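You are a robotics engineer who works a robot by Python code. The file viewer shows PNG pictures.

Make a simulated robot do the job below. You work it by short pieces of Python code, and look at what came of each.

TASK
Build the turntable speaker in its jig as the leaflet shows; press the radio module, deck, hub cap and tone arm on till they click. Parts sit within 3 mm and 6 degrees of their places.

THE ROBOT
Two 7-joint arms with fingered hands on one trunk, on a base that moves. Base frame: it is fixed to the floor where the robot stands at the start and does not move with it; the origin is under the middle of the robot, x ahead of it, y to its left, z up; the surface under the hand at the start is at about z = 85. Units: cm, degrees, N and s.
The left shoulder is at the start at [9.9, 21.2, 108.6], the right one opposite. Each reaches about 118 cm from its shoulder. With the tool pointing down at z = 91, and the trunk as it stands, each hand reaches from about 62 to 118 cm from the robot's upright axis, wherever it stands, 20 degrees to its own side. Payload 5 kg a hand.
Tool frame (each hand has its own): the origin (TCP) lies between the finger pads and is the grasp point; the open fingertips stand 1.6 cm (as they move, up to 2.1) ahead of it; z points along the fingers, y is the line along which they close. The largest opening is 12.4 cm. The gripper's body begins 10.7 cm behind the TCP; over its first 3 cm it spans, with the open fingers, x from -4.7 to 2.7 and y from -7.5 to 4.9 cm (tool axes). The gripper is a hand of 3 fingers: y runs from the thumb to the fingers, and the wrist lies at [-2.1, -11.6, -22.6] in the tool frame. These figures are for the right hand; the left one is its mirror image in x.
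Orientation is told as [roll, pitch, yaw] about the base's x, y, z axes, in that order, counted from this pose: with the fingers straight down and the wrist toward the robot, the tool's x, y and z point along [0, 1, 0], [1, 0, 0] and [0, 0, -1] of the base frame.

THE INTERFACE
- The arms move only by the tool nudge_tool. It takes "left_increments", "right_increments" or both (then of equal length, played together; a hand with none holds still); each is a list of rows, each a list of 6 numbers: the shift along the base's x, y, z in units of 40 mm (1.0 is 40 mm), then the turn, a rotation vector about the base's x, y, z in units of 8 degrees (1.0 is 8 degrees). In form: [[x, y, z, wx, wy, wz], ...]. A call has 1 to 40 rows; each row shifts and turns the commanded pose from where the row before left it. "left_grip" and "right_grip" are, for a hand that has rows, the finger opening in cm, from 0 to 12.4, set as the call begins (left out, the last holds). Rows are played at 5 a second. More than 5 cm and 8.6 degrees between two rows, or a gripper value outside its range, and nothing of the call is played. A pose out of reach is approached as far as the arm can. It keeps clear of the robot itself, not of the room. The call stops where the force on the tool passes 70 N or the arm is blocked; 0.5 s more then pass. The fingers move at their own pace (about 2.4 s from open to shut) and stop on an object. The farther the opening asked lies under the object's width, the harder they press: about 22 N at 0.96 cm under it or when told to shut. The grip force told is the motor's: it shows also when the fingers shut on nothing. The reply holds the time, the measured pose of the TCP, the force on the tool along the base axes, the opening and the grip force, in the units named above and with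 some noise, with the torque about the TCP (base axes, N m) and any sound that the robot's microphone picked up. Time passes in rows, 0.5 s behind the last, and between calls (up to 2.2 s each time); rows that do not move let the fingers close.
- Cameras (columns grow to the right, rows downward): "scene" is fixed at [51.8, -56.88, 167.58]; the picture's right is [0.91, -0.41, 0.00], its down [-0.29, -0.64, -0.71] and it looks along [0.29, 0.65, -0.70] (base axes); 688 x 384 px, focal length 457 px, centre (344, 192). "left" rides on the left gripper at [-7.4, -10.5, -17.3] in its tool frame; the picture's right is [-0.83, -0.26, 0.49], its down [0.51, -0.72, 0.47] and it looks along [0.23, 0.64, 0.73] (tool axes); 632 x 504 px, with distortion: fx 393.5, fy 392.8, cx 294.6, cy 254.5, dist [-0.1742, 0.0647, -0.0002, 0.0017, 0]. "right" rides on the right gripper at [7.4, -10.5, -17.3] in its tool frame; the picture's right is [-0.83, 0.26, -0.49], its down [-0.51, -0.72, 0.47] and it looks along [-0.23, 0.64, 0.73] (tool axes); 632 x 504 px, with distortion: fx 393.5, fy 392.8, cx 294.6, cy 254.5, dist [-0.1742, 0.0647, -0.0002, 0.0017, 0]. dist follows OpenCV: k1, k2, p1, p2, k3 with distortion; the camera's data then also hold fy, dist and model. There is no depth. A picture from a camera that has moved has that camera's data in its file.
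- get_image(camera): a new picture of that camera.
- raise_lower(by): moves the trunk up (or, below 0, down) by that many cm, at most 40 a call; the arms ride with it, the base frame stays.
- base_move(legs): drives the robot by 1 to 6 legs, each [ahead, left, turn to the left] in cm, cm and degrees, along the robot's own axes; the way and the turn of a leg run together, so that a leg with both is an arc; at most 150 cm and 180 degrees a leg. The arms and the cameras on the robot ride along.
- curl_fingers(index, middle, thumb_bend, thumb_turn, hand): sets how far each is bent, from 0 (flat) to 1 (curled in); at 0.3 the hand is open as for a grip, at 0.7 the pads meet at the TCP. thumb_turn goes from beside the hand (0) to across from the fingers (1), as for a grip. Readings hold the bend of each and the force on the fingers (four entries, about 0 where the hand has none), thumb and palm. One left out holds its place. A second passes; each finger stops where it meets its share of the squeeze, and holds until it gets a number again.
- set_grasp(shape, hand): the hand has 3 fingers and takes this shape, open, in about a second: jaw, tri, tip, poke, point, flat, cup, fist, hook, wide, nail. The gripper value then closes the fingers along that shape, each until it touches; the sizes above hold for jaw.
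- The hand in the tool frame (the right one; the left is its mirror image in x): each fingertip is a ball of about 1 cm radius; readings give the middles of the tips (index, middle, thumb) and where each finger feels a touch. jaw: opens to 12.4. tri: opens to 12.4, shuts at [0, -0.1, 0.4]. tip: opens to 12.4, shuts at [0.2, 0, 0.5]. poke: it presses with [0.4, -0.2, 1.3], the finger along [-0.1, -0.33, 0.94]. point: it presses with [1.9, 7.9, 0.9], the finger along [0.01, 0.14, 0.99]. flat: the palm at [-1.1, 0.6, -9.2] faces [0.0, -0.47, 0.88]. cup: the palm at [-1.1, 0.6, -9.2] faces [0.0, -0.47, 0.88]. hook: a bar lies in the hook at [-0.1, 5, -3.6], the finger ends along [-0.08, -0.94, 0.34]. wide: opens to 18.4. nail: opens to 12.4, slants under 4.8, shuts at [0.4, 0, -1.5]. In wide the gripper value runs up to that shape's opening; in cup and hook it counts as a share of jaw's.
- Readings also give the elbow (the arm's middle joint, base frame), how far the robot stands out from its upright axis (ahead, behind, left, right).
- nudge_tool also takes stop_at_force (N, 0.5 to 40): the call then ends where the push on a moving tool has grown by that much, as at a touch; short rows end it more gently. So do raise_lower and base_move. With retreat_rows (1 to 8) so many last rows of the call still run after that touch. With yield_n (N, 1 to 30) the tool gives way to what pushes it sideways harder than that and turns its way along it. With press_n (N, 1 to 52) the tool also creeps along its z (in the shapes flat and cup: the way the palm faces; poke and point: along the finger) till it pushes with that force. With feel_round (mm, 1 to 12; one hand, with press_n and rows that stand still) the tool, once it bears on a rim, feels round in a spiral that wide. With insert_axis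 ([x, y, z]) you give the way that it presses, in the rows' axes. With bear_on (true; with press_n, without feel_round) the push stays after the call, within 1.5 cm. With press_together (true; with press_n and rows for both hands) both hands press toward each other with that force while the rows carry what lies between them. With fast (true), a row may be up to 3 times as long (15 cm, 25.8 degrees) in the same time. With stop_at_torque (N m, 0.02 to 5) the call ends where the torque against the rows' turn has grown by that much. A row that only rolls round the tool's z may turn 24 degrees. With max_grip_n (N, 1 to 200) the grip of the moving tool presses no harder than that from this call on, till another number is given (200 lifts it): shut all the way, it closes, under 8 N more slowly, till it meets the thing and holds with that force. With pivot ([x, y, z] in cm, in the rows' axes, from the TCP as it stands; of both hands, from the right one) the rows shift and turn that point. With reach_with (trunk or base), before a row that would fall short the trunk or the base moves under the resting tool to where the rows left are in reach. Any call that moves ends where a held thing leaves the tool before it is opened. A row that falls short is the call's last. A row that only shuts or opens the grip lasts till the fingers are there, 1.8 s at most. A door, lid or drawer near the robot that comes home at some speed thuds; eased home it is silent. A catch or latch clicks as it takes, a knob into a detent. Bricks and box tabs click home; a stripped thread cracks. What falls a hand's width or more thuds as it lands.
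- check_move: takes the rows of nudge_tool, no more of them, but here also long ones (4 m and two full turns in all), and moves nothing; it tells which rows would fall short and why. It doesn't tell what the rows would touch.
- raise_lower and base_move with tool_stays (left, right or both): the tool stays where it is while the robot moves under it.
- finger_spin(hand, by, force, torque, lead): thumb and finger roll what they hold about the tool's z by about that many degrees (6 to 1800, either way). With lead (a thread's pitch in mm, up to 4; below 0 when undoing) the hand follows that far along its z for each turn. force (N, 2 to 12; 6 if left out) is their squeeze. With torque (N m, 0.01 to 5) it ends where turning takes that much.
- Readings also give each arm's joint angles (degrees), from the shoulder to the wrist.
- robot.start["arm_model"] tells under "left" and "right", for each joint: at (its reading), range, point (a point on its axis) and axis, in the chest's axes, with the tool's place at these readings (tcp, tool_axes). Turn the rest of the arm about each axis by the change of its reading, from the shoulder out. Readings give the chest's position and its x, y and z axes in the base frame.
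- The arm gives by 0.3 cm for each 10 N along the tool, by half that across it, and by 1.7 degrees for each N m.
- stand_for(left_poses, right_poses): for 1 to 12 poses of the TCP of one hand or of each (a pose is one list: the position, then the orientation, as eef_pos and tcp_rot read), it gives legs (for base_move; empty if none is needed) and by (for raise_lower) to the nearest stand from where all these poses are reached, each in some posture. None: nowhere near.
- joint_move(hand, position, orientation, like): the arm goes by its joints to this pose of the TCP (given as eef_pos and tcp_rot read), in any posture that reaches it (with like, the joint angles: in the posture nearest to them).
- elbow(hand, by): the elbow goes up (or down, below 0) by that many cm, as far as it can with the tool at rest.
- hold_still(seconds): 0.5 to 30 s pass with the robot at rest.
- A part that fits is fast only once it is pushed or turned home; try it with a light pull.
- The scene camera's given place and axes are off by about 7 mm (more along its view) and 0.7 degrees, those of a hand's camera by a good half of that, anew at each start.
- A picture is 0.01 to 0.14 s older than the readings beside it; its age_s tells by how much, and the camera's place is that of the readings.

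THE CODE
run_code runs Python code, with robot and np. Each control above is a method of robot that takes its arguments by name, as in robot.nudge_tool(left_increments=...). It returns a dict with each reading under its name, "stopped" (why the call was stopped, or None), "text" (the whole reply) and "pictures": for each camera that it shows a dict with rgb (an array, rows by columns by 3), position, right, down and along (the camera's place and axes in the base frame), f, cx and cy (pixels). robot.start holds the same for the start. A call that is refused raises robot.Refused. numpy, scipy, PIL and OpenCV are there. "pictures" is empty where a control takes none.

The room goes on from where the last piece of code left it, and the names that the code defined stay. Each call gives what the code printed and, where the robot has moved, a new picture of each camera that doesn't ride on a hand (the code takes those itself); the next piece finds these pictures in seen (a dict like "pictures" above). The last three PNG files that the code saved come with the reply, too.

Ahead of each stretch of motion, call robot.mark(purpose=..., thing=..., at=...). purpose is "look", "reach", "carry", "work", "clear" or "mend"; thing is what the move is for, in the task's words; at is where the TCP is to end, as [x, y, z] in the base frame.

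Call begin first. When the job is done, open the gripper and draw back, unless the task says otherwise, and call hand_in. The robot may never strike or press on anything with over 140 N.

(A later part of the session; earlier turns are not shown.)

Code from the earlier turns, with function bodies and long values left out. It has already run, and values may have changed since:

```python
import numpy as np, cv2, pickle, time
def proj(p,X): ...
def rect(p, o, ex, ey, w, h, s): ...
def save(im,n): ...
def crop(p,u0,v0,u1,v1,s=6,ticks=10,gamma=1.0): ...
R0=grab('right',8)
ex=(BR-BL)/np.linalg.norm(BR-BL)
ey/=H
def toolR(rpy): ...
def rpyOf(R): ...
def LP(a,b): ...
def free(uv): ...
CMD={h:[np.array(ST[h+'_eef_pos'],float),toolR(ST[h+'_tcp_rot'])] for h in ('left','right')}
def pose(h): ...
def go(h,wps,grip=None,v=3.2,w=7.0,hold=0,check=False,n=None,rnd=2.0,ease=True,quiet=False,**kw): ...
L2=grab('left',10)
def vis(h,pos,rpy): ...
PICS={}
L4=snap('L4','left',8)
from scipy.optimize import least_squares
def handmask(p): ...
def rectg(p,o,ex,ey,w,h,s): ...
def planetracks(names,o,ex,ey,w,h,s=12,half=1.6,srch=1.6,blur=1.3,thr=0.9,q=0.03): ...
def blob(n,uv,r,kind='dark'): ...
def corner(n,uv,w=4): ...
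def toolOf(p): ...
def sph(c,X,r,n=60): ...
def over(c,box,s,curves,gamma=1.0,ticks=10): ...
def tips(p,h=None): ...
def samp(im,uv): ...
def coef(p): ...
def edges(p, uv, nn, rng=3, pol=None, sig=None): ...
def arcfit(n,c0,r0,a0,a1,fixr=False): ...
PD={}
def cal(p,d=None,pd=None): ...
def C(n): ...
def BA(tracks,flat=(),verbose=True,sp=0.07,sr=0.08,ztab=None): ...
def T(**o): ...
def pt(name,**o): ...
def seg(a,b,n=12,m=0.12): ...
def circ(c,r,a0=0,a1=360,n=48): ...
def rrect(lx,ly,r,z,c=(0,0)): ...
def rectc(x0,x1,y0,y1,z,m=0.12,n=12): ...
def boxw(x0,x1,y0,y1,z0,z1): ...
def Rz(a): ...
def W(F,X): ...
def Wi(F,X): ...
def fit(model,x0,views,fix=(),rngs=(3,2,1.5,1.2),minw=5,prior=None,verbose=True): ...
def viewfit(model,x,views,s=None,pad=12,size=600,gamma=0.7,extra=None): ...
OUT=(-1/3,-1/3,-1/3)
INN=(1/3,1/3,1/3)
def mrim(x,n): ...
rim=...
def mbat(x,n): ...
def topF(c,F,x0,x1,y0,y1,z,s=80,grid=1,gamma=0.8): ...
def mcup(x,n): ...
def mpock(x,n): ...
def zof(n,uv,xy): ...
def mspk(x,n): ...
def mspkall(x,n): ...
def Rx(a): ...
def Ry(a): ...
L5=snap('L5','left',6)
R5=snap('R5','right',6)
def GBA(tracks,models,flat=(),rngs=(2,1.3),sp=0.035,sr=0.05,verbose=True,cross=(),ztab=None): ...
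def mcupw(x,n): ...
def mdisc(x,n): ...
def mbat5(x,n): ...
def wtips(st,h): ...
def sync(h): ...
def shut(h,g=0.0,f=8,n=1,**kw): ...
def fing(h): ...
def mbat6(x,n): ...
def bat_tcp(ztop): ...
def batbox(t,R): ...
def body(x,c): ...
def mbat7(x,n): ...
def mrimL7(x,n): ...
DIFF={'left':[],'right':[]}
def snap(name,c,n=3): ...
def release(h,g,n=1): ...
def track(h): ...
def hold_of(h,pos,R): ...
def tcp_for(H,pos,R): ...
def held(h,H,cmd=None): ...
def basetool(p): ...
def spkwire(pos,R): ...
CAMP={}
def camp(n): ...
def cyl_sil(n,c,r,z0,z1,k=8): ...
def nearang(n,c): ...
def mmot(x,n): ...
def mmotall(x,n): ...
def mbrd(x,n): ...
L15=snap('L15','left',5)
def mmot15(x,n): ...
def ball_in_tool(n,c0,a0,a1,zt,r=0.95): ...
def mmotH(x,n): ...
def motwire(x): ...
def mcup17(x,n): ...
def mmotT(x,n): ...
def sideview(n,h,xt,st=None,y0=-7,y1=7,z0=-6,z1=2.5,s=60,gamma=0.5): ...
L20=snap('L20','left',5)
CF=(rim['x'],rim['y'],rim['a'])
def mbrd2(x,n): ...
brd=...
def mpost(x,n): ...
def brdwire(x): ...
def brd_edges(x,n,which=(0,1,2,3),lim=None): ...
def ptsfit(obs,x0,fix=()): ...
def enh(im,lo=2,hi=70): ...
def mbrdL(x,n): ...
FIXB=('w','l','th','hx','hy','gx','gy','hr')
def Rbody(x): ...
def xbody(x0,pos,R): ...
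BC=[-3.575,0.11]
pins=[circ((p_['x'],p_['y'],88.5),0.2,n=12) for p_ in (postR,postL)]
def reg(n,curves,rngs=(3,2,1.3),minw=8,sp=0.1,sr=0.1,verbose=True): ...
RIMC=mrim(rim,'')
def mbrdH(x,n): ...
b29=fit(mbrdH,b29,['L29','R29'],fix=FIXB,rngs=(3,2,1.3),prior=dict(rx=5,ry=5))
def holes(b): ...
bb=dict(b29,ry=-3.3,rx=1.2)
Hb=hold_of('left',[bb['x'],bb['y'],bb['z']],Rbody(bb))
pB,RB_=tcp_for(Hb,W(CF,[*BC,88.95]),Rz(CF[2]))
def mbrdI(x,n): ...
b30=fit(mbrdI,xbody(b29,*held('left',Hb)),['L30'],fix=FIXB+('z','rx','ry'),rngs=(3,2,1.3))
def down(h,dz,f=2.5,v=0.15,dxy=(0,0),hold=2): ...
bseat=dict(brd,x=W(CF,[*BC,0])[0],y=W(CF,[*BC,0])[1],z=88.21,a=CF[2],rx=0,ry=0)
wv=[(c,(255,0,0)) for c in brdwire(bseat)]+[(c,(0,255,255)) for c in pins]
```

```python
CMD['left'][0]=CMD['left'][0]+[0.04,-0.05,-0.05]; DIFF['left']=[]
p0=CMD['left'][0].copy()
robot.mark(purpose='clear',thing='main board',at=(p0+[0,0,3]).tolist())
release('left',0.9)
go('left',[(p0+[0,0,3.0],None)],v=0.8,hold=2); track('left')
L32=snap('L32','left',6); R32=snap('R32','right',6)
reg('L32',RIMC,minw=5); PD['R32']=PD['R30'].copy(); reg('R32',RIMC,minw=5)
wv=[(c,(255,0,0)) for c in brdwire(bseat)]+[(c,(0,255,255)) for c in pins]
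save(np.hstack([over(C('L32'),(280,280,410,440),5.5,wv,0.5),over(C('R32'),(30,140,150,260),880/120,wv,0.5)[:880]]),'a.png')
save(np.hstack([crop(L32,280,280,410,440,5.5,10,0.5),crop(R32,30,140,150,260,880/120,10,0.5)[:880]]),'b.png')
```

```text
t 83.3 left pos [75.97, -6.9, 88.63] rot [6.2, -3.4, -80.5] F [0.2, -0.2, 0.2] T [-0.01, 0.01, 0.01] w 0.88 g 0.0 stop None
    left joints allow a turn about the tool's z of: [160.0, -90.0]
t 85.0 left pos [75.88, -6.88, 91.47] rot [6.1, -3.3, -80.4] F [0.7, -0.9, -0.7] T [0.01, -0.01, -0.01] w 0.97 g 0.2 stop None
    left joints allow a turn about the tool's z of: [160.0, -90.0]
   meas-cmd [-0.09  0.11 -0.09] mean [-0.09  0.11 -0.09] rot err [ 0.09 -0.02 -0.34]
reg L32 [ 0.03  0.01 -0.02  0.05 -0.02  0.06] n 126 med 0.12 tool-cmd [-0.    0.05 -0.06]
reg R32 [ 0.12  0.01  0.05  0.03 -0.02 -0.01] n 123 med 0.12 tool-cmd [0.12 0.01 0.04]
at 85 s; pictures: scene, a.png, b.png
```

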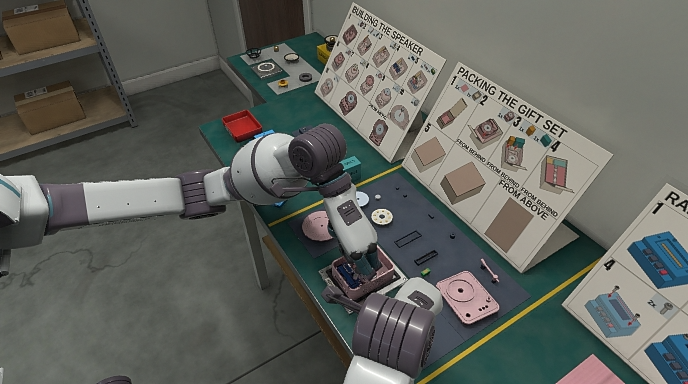

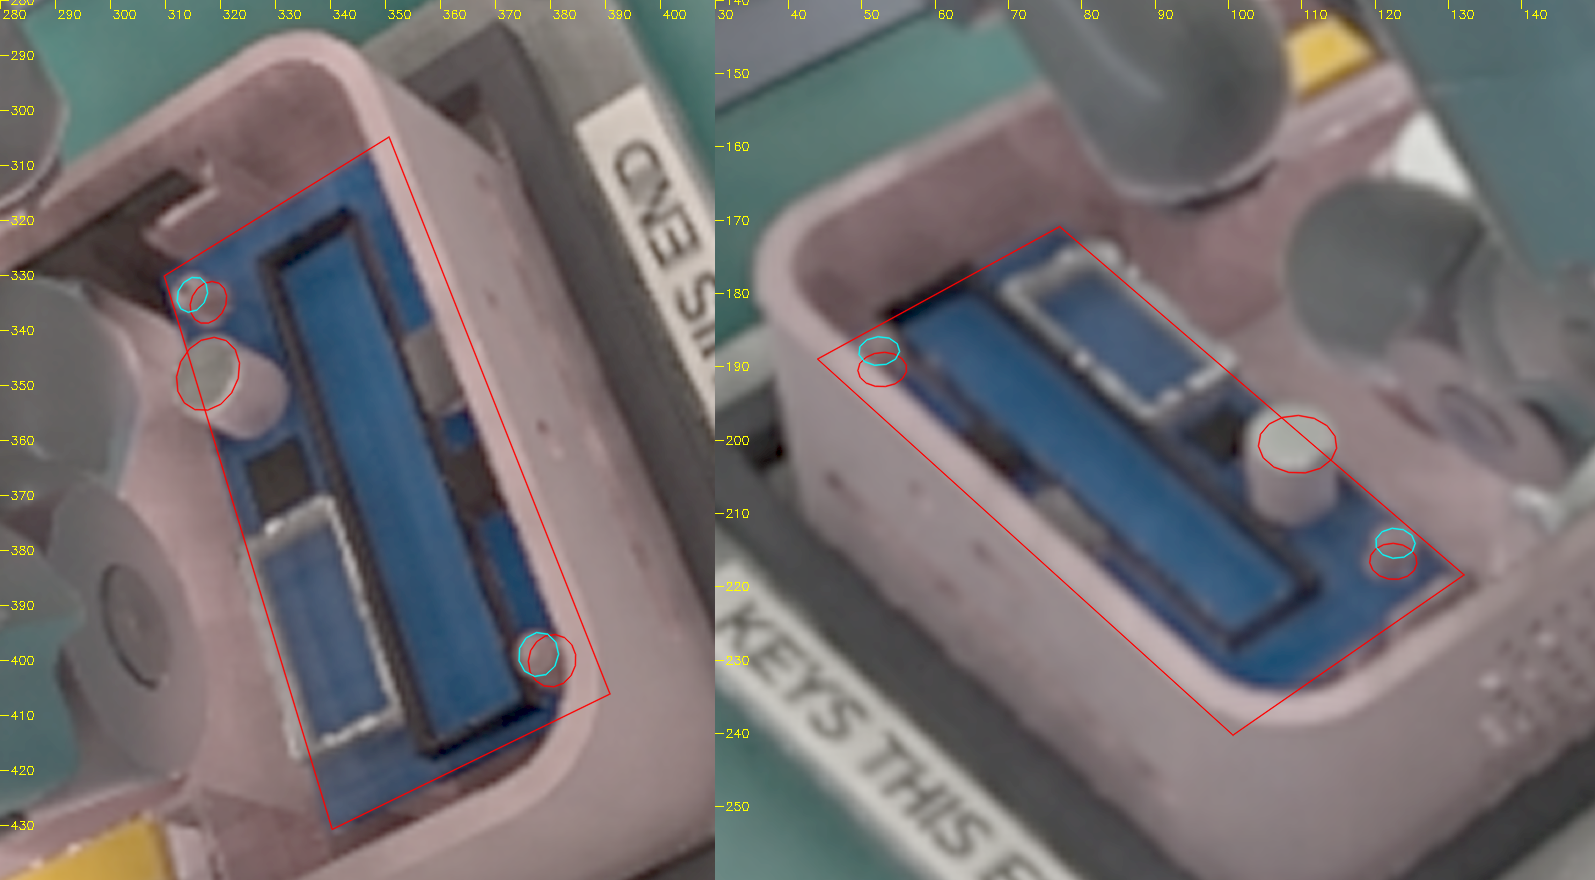

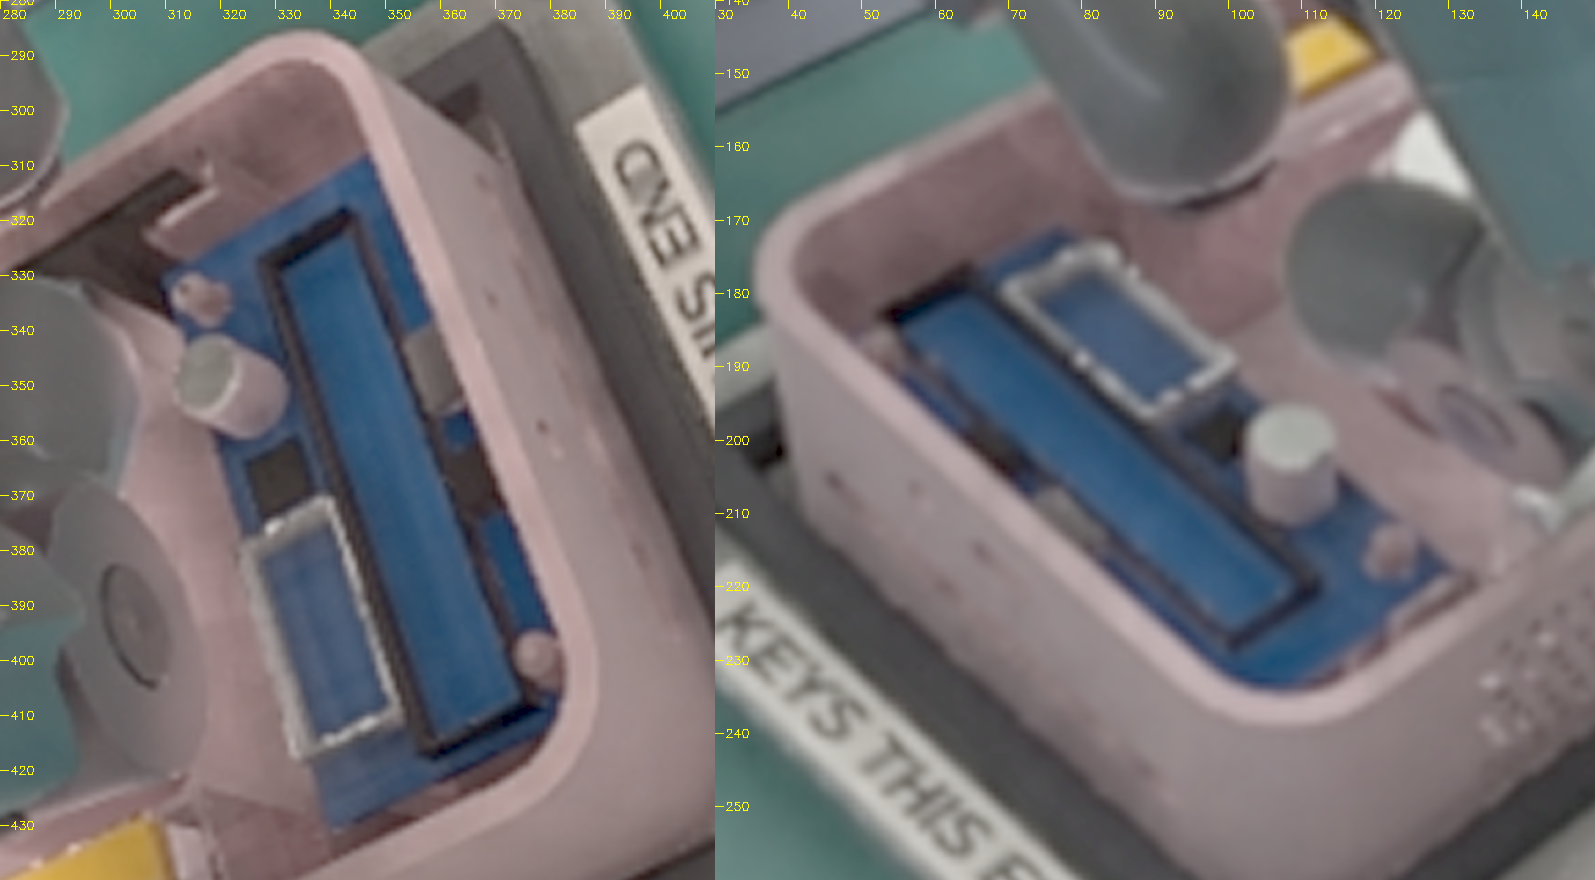

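```python
CMD['left'][0]=CMD['left'][0]+[0,0.04,-0.04]; DIFF['left']=[]
WH=(-.5,-.3,0.1)
def msock(x,n):
    o=[(W(CF,c),(-.6,-.2,0.0)) for c in rectc(x['x0'],x['x1'],x['y0'],x['y1'],x['z'])]
    return o
def mridge(x,n): return [(W(CF,c),None) for c in rectc(x['x0'],x['x1'],x['y0'],x['y1'],x['z'])]
for k,o in dict(wFR=dict(L32=(324.5,378.5),R32=(100.3,189.3)),wNR=dict(L32=(338.7,371.5),R32=(89.3,196.3)),wNL=dict(L32=(352,410),R32=(70,178.7)),wFL=dict(L32=(334,417),R32=(82.7,173.5)),
   bNR=dict(L32=(342.8,318.3),R32=(100.5,226.7)),bFR=dict(L32=(327.8,327.5),R32=(111.3,219.5)),bFL=dict(L32=(356,415.3),R32=(64.3,177)),bNL=dict(L32=(376.5,407),R32=(53,183))).items():
    X_,e=T(**o); print(k,Wi(CF,X_),e)
save(np.hstack([topF(C('L32'),CF,-5.5,-1.5,-3.5,3.5,88.48,130,0.5,0.6),topF(C('R32'),CF,-5.5,-1.5,-3.5,3.5,88.48,130,0.5,0.6)]),'a.png')
GRN=(.5,-.8,.3)
def mrad(x,n):
    cam=camp(n); l,w=x['l']/2,x['w']/2; o=[]
    P_=[(l,-w),(l,w),(-l,w),(-l,-w)]; N_=[(1,0),(0,1),(-1,0),(0,-1)]
    for i in range(4):
        a,b=np.array(P_[i]),np.array(P_[(i+1)%4]); mid=body(x,[*(a+b)/2,0]); nw=body(x,[*N_[i],0])-body(x,[0,0,0])
        o.append((body(x,seg((*a,0),(*b,0),8)),(-.3,-.5,-.2) if (cam-mid)@nw>0 else GRN))
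        if (cam-mid)@nw>0: o.append((body(x,seg((*a,-x['h']),(*b,-x['h']),8)),GRN))
    return o
print(T(L4=(400,139.5),R5=(143.5,224.7),L15=(569,188),R20=(262,182)))
rad=fit(mrad,dict(x=90.35,y=-10.25,z=85.9,a=8,l=2.0,w=0.9,h=0.75),['L4','L5','L6','L15','R5','R20'],rngs=(3,2,1.3))
save(viewfit(mrad,rad,['L6','L15','R5']),'b.png')
save(np.hstack([crop(L5,380,105,480,185,9,10,0.7),crop(L4,520,35,620,115,9,10,0.7)]),'c.png')
```

```text
wFR [-2.17  0.39 88.55] 0.8
wNR [-3.16  0.42 88.48] 0.2
wNL [-3.17  2.71 88.53] 0.3
wFL [-2.04  2.6  88.48] 0.2
bNR [-4.47 -2.37 88.54] 0.0
bFR [-3.41 -2.36 88.53] 0.4
bFL [-3.37  3.09 88.58] 0.6
bNL [-4.44  3.13 88.52] 1.0
(array([ 90.46, -10.18,  86.21]), np.float64(1.0))
{'x': 90.488, 'y': -10.194, 'z': 86.116, 'a': 10.889, 'l': 1.98, 'w': 0.92, 'h': 0.887} med 0.17 274
at 85 s; pictures: a.png, b.png, c.png
```

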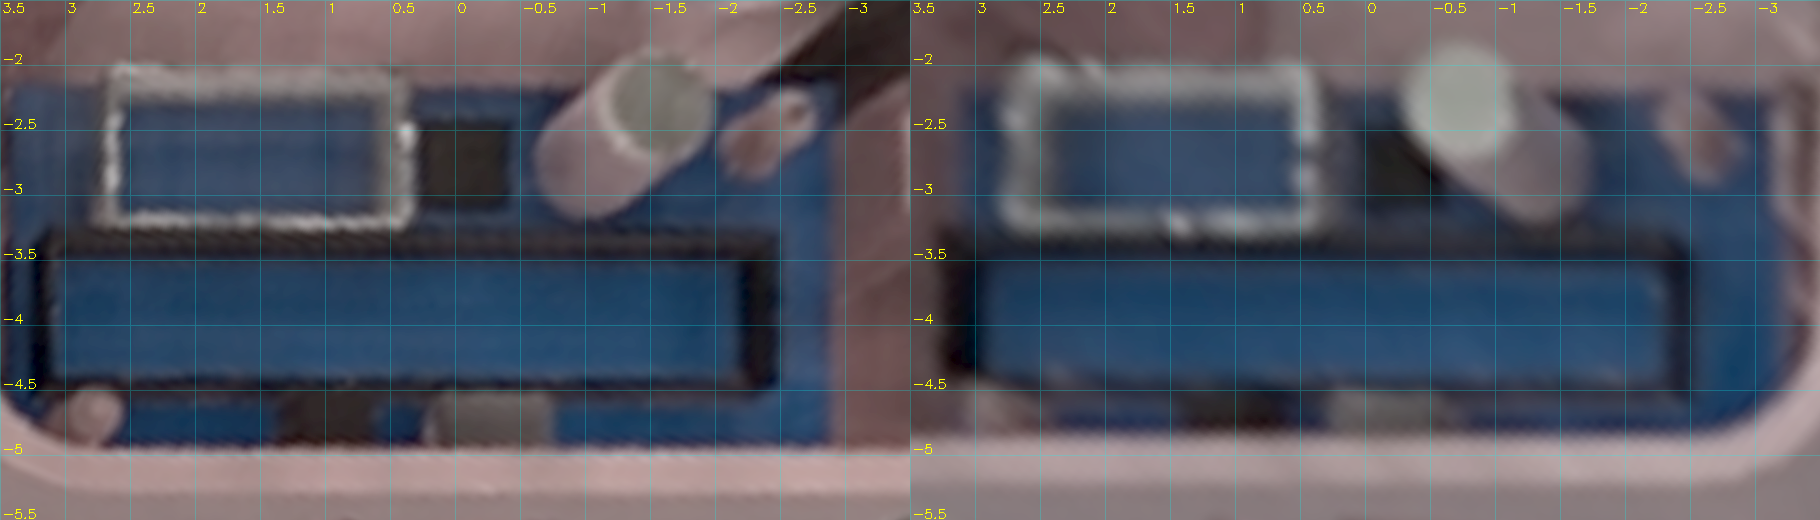

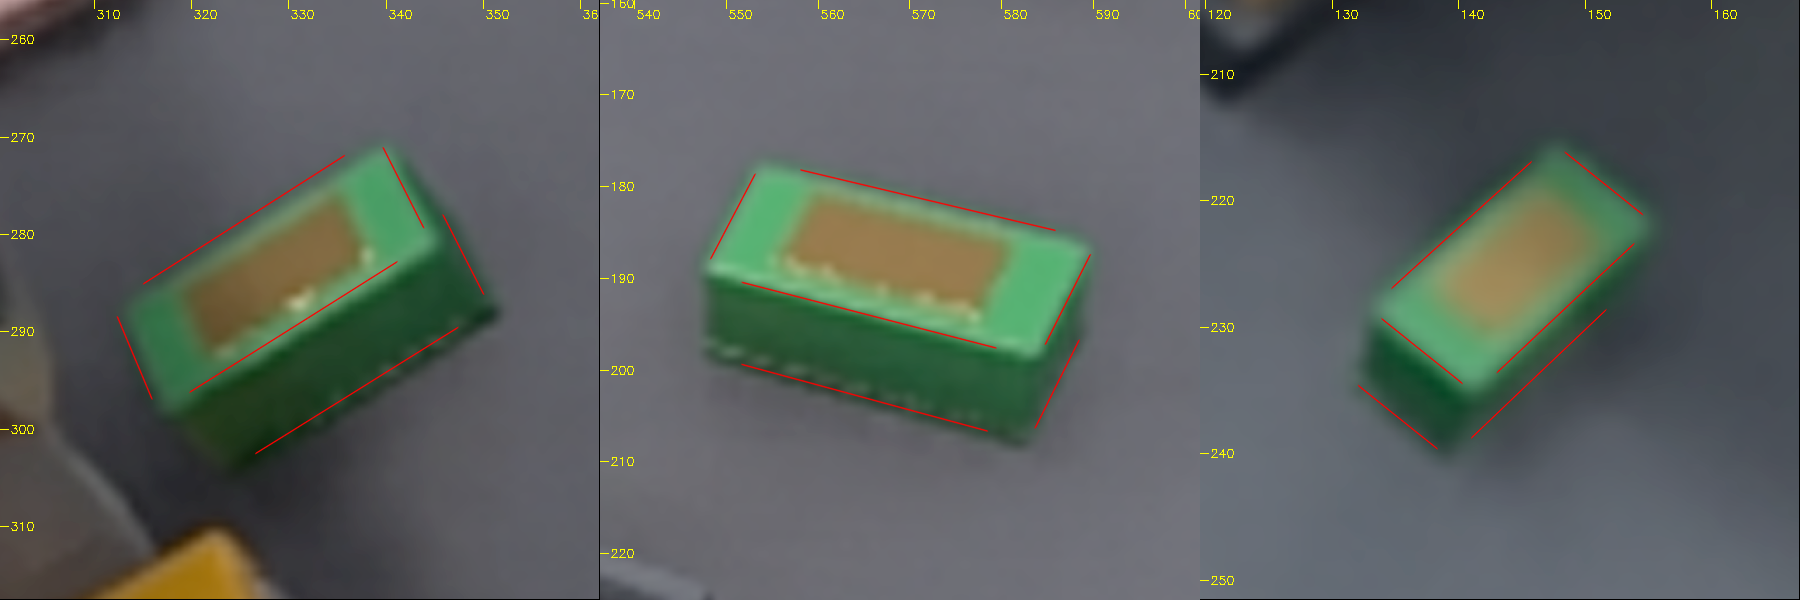

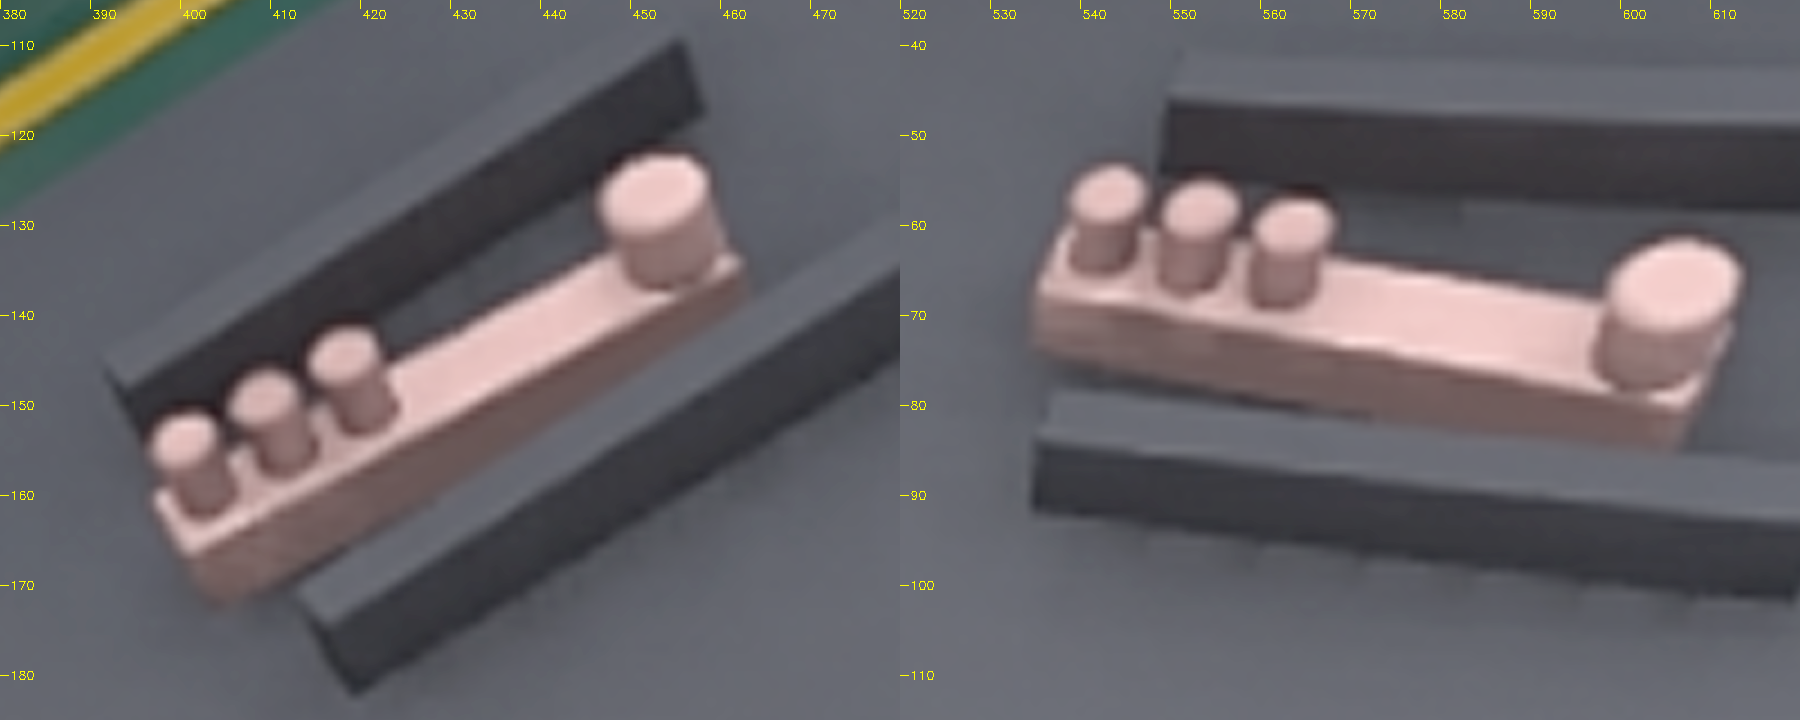

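```python
RF=(rad['x'],rad['y'],rad['a'])
save(np.hstack([topF(C(n),RF,-1.4,1.4,-0.9,0.9,rad['z'],200,0.5,0.7) for n in ('L4','L5','L6','L15','R5')]),'a.png')
save(np.hstack([rect(L2,LP(39.8,3.5),ex,ey,3.4,2.4,250),rect(L2,LP(36,7.6),ex,ey,3.4,2.4,250)]),'b.png')
kn=pt('knob',L5=(452.8,126.2),L4=(606,66.5),R3b=(126,417.5),R0=(135,257.2))
k1=pt('p1',L5=(418.3,144.2),L4=(563.7,60),R3b=(155.5,389),R0=(146.7,240))
k3=pt('p3',L5=(400.6,153.7),L4=(543,56.3),R3b=(171.5,373),R0=(153,229.8))
c1=pt('body far-left top',L5=(401,166.3),L4=(535.3,67)); c2=pt('body near-left top',L5=(462.5,134.5),L4=(607.5,80)); c3=pt('body far-left bottom',L5=(404.3,172),L4=(534.8,73.5))
print(np.degrees(np.arctan2(*(k3-kn)[[1,0]])),np.linalg.norm(k3-kn),np.linalg.norm(c1-c2))
r1=pt('rail1 far top',L5=(417,174.7),L4=(535,84)); r2=pt('rail1 far bottom',L5=(419.5,182.5),L4=(534.3,91.7)); r3=pt('rail2 far top',L5=(394.3,148.5),L4=(549.7,46))
```

```text
knob [ 78.9  -21.25  86.79] e 0.4
p1 [ 81.77 -21.22  86.71] e 1.0
p3 [ 83.36 -21.14  86.79] e 0.5
body far-left top [ 83.74 -20.66  86.01] e 0.0
body near-left top [ 78.48 -20.87  85.96] e 0.1
body far-left bottom [ 83.71 -20.57  85.38] e 0.1
1.4511684800734725 4.460075103453281 5.265541780113721
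rail1 far top [ 82.97 -18.85  86.19] e 0.2
rail1 far bottom [ 83.02 -18.98  85.17] e 0.0
rail2 far top [ 83.59 -22.92  86.09] e 0.2
at 85 s; pictures: a.png, b.png
```

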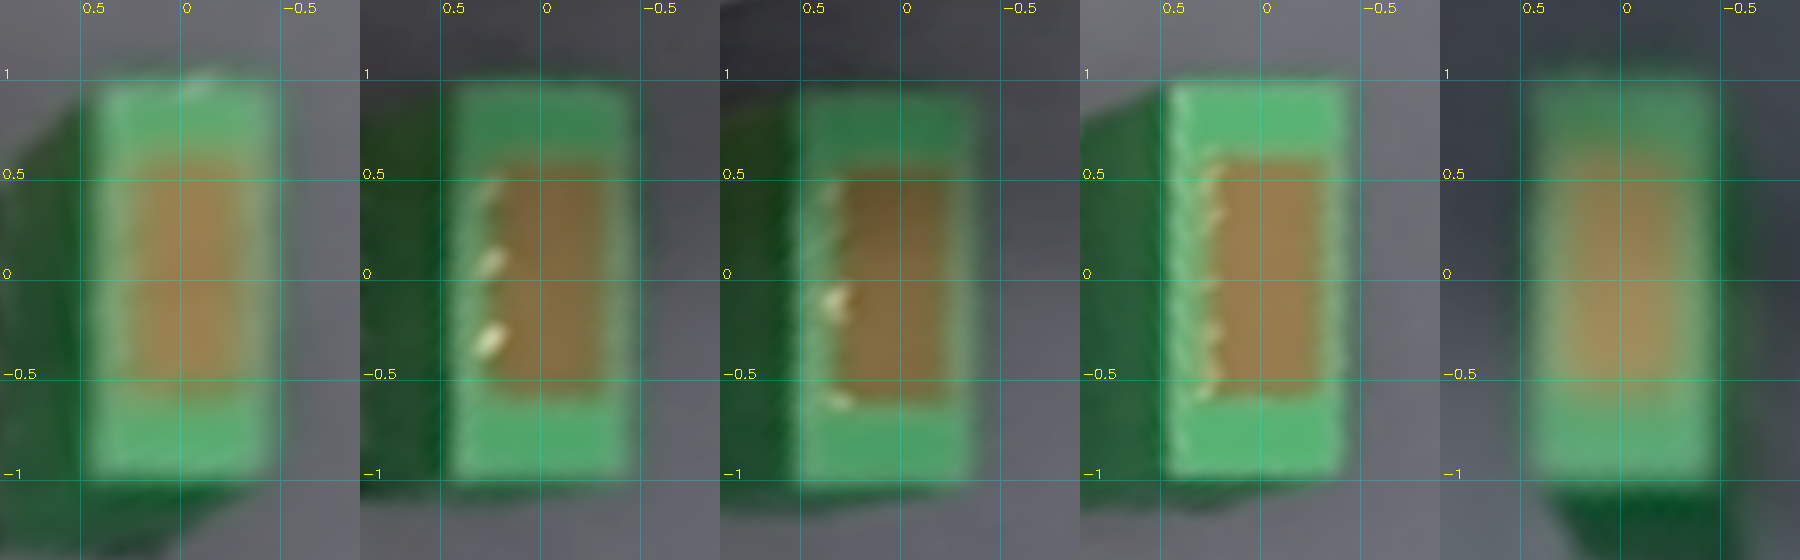

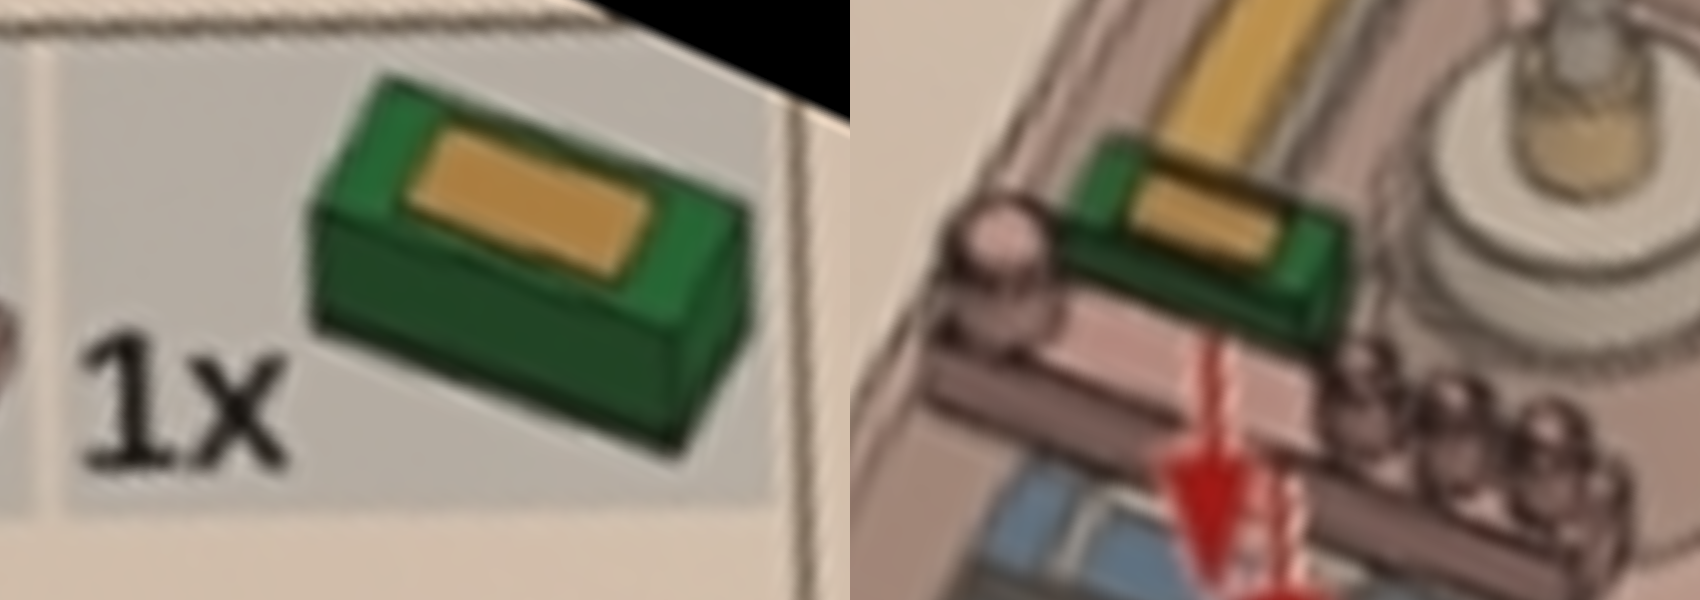

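```python
PINK=(-.6,-.2,-.2)
def rr_sil(x,n,lx,ly,r,ztop,zbot,c=(0,0)):
    # outline of a rounded plate: lower edge on the sides facing the camera, upper edge elsewhere
    P_=rrect(lx,ly,r,0,c); t=np.gradient(P_,axis=0); nn=np.c_[t[:,1],-t[:,0],0*t[:,0]]
    Wp=body(x,P_); nw=body(x,nn)-body(x,[0,0,0]); f=np.sum((camp(n)-Wp)*nw,1)>0
    Q=P_.copy(); Q[:,2]=np.where(f,zbot,ztop); return body(x,Q),f
def mdeck(x,n):
    Q,f=rr_sil(x,n,x['lx'],x['ly'],x['r'],0,0)
    o=[(Q,OUT)]
    if n!='S0': o+=[(body(x,circ((x['cx'],x['cy'],x['zr']),x['rr'])),OUT)]
    return o
dk=fit(mdeck,dict(x=94.45,y=-19.1,a=92.5,z=86.4,lx=11.2,ly=8.6,r=1.3,cx=1.69,cy=0.0,zr=0.3,rr=2.85),['L4','R0','S0','R5','L15'],rngs=(6,4,3,2,1.3))
save(viewfit(mdeck,dk,['L4','R0','L15']),'a.png')
save(np.hstack([crop(L15,470,0,632,160,5.5,10,0.8),crop(L20,410,0,570,160,5.5,10,0.8)]),'b.png')
save(np.hstack([crop(R0,120,120,235,215,8,10,0.8),crop(R5,160,200,275,295,8,10,0.8)]),'c.png')
```

```text
{'x': 94.817, 'y': -19.073, 'a': 93.595, 'z': 86.393, 'lx': 10.918, 'ly': 8.607, 'r': 1.441, 'cx': 1.956, 'cy': 0.481, 'zr': 0.099, 'rr': 2.659} med 0.28 488
at 85 s; pictures: a.png, b.png, c.png
```

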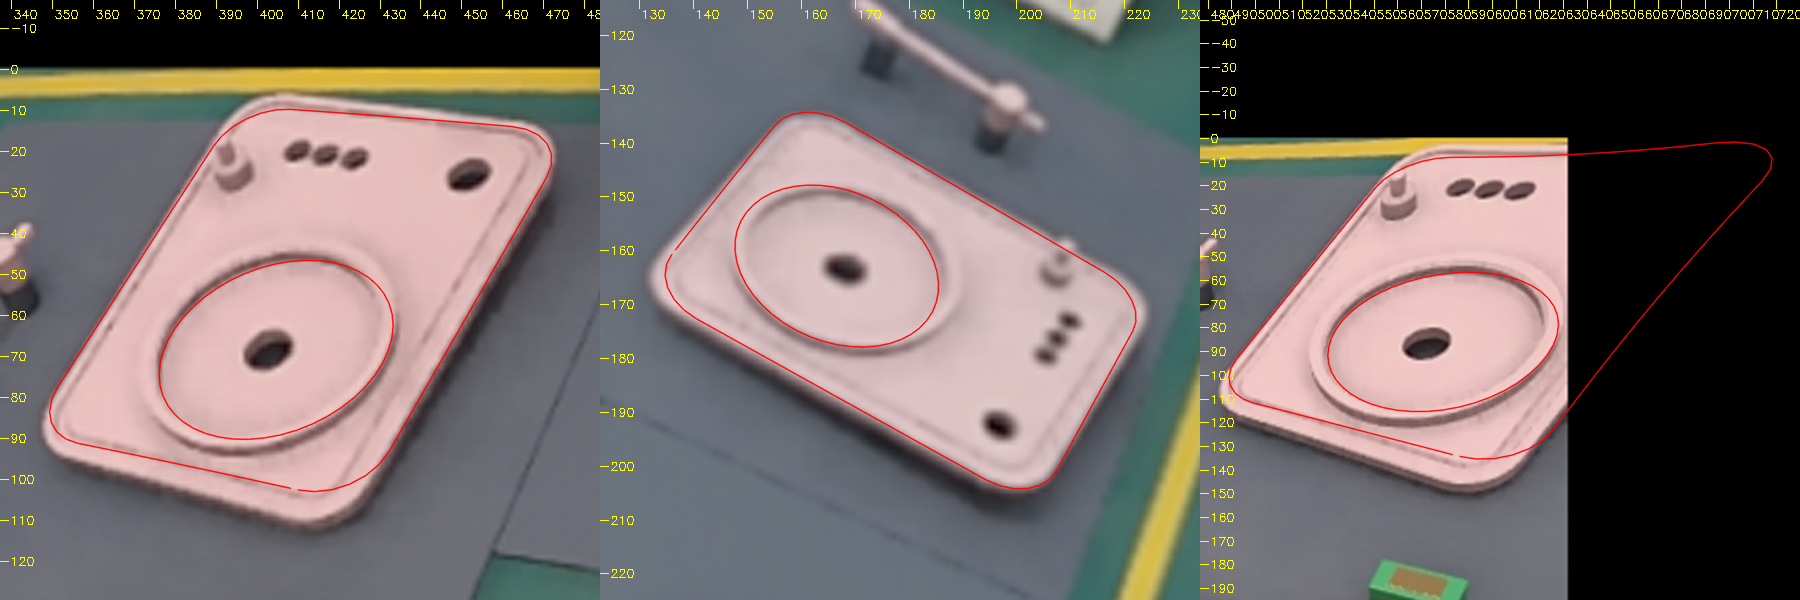

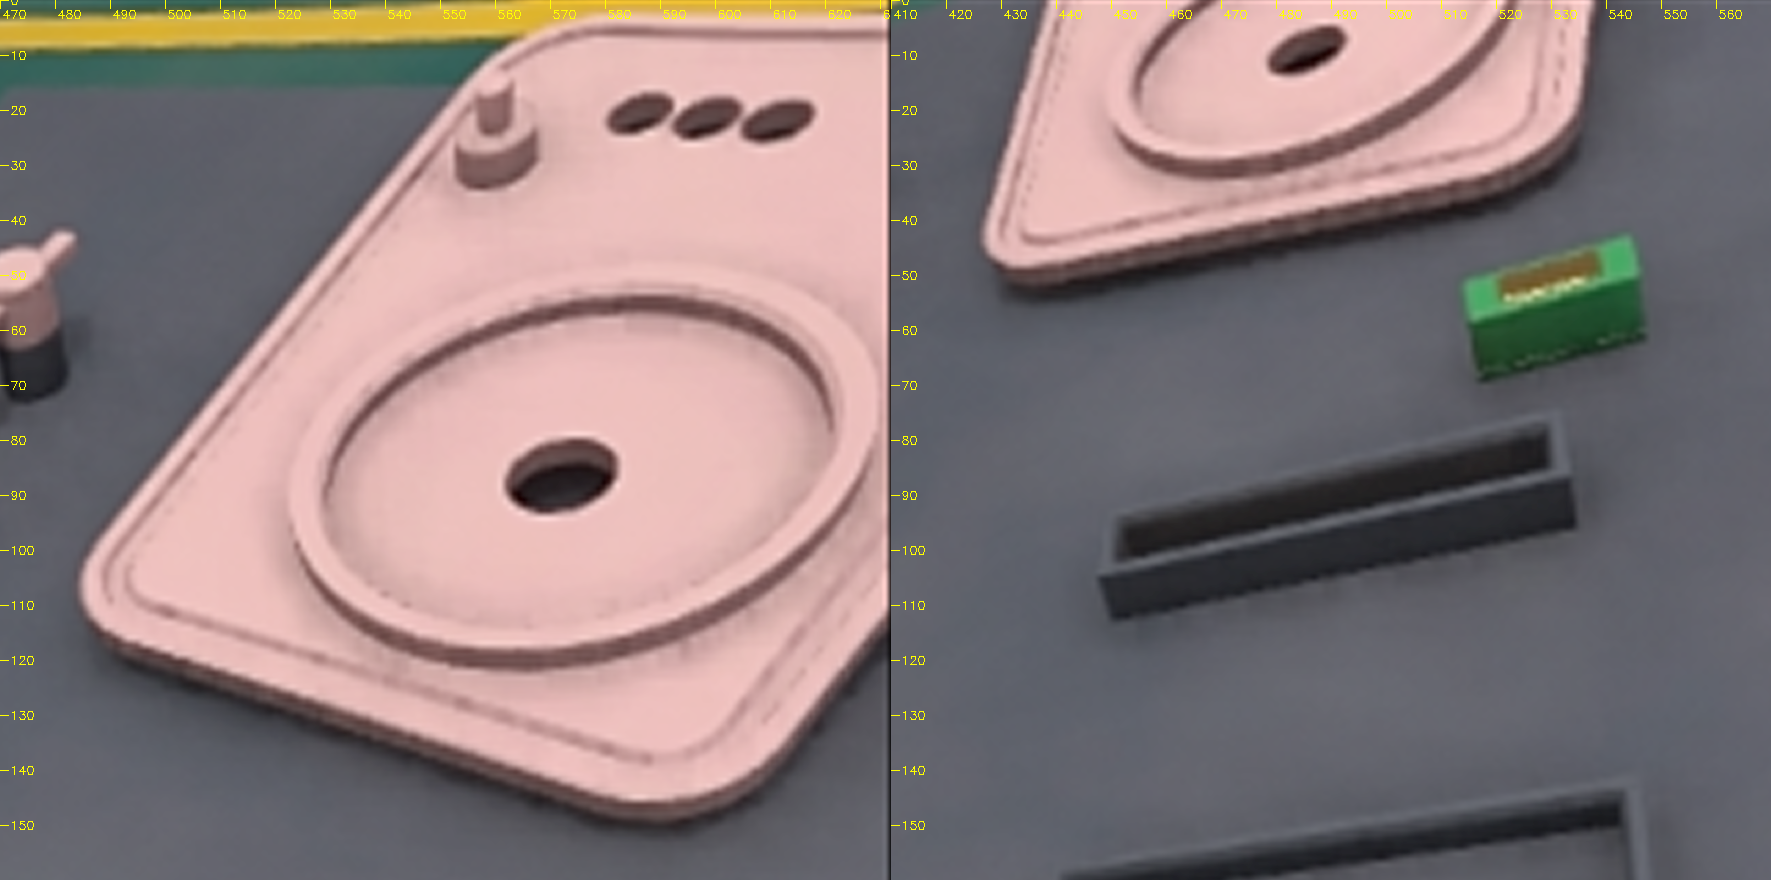

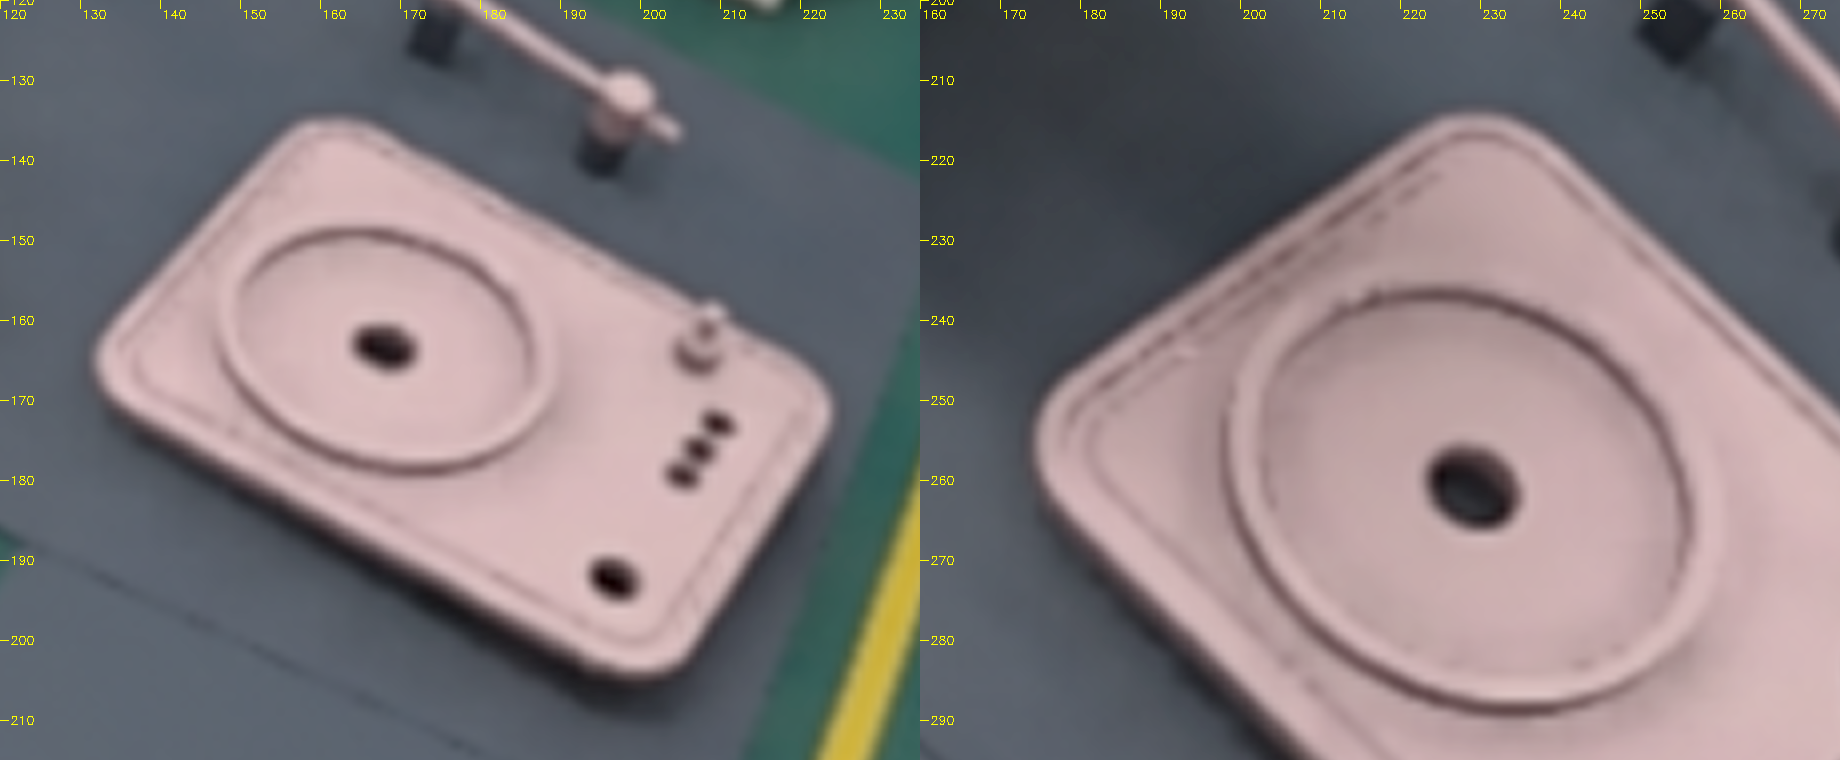

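```python
def mdeck(x,n):
    Q,f=rr_sil(x,n,x['lx'],x['ly'],x['r'],0,0)
    o=[(Q,OUT)]
    if n!='S0':
        o+=[(body(x,circ((x['cx'],x['cy'],0),x['rh'],n=24)),INN)]
        if n in('L4','R0','L5'): o+=[(body(x,circ((x['kx'],x['ky'],0),x['rk'],n=24)),INN)]
    return o
dk=fit(mdeck,dict(x=94.8,y=-19.1,a=93.6,z=86.45,rx=0,ry=4,lx=11.2,ly=8.6,r=1.3,cx=1.69,cy=0.36,rh=0.55,kx=-3.9,ky=2.6,rk=0.5),['L4','R0','S0','R5','L15','L5','L20'],rngs=(5,4,3,2,1.3))
save(np.vstack([viewfit(mdeck,dk,['L4','R0','L15']),viewfit(mdeck,dk,['L5','R5','L20'])]),'a.png')
print(body(dk,[[5.6,4.3,0],[5.6,-4.3,0],[-5.6,4.3,0],[-5.6,-4.3,0]]))
```

```text
{'x': 94.916, 'y': -18.981, 'a': 90.858, 'z': 86.243, 'rx': -0.57, 'ry': 4.461, 'lx': 11.194, 'ly': 8.586, 'r': 1.308, 'cx': 1.657, 'cy': 0.34, 'rh': 0.575, 'kx': -3.948, 'ky': 2.537, 'rk': 0.476} med 0.08 738
[[ 90.54 -13.46  85.76]
 [ 99.14 -13.33  85.85]
 [ 90.7  -24.63  86.64]
 [ 99.29 -24.5   86.72]]
at 85 s; pictures: a.png
```

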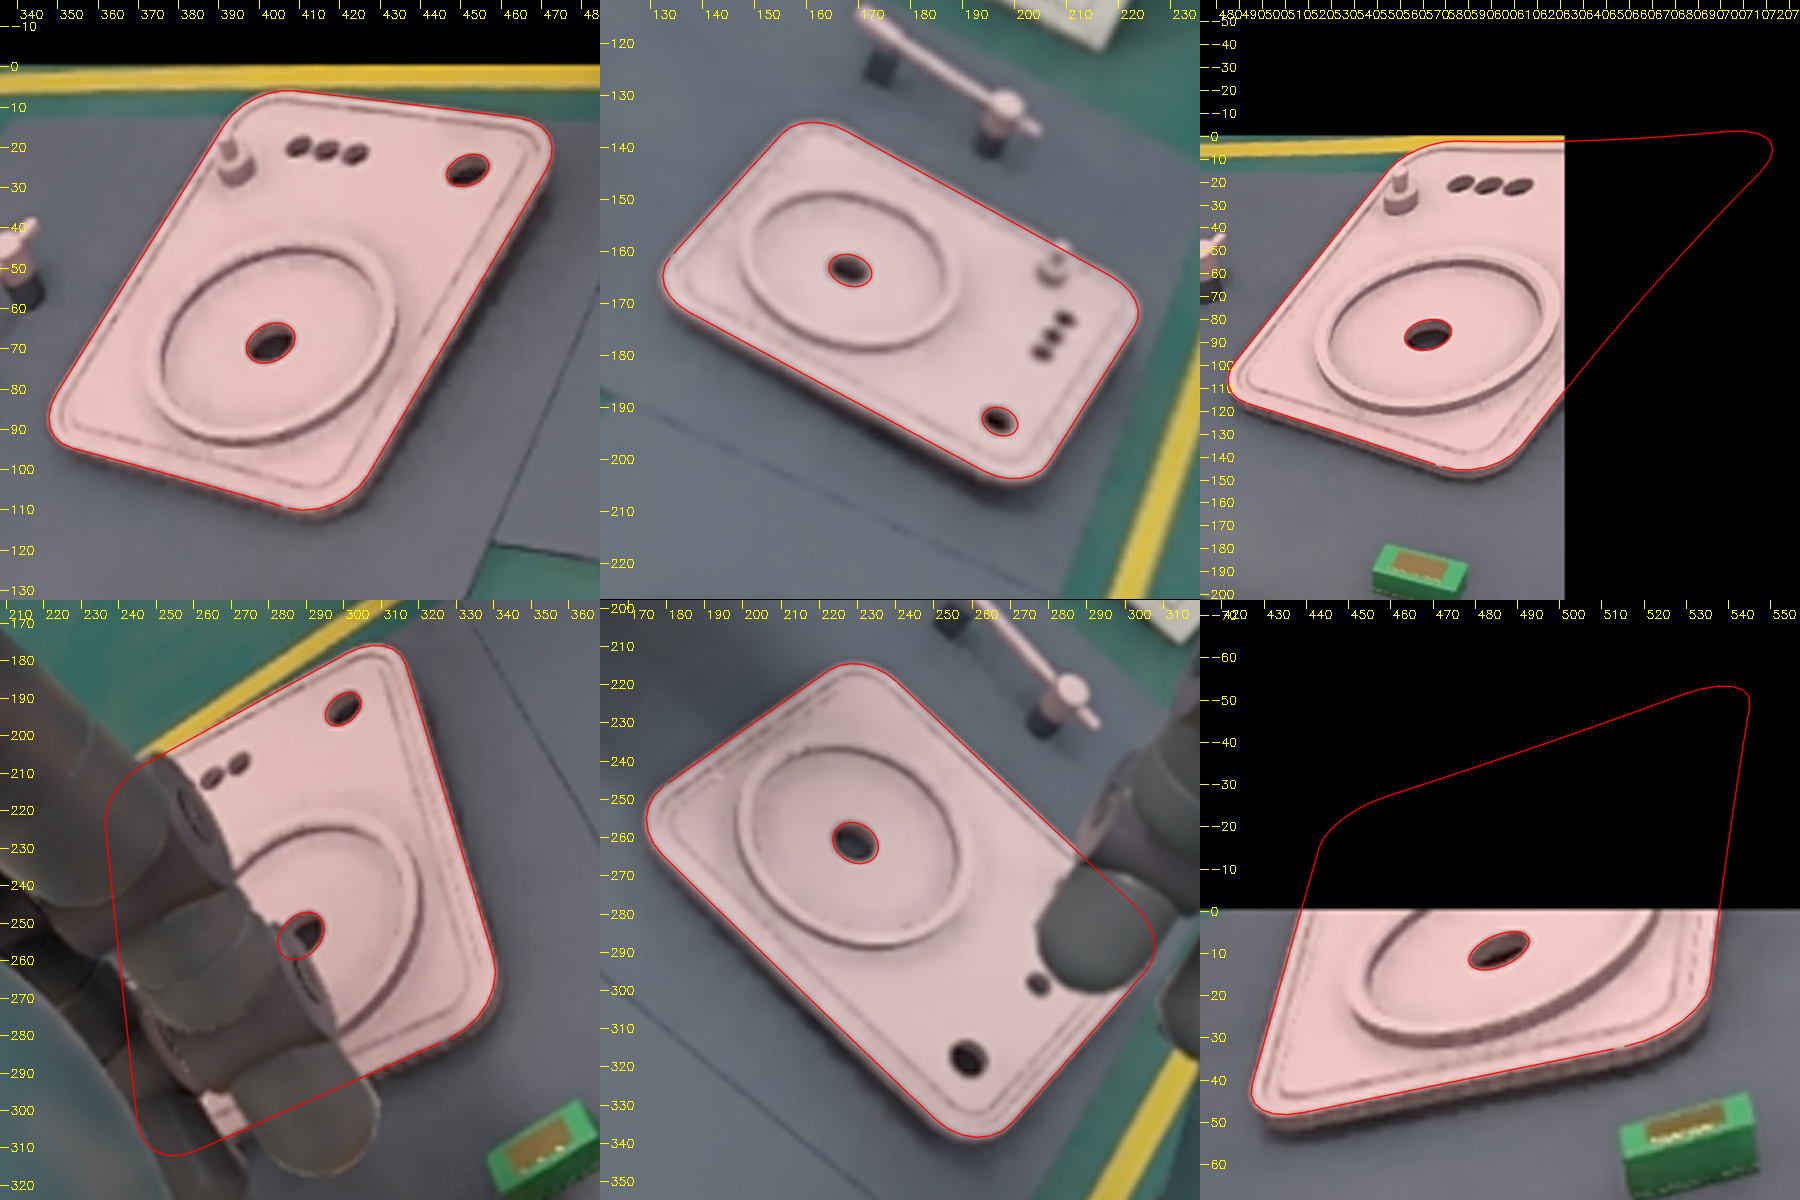

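```python
Rr=toolR((0,0,rad['a']-90))@Rx(-4)
grad_=np.array([-0.38-0.30,-0.05,-0.38])  # module centre, at nail height, in the tool frame
pr=np.array([rad['x'],rad['y'],85.78])-Rr@grad_; print(pr)
p0=CMD['left'][0].copy()
robot.mark(purpose='reach',thing='radio module',at=pr.tolist())
go('left',[(p0+[2,-0.5,1.2],None),(pr+[-3.5,0.7,6.5],Rr),(pr+[0,0,4],Rr),(pr+[0,0,1.6],Rr)],grip=1.4,v=2.4,hold=3,rnd=1.2); track('left'); fing('left')
L33=snap('L33','left',6); R33=snap('R33','right',6)
r33=fit(mrad,rad,['L33'],fix=('l','w','h','z'),rngs=(3,2,1.3))
print(C('L33')['tool'][0]-CMD['left'][0])
save(np.hstack([over(C('L33'),(240,270,370,400),6.5,[(c,(255,0,0)) for c,_ in mrad(r33,'L33')],0.6),crop(R33,190,90,320,220,6.5,10,0.6)]),'a.png')
```

```text
[ 91.17 -10.14  85.4 ]
t 87.7 left pos [91.07, -10.16, 87.01] rot [0.1, -3.9, -79.6] F [0.5, -0.1, 0.2] T [-0.01, 0.04, 0.02] w 1.28 g 0.1 stop None
    left joints allow a turn about the tool's z of: [40.0, -130.0]
   meas-cmd [-0.1  -0.02  0.01] mean [-0.1  -0.02  0.01] rot err [ 0.12 -0.08 -0.48]
   tips [[-0.51, 1.76, -1.41], [1.2, -0.41, -5.68], [-0.27, -1.78, -1.59]] ff [0.1, 0.0, 0.0, 0.0, 0.1, 0.0] world [[90.87, -11.89, 88.54], [92.1, -9.16, 92.65], [90.46, -8.36, 88.47]]
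{'x': 90.484, 'y': -10.232, 'z': 86.116, 'a': 9.956, 'l': 1.98, 'w': 0.92, 'h': 0.887} med 0.05 29
[-0.03 -0.01 -0.  ]
at 88 s; pictures: scene, a.png
```

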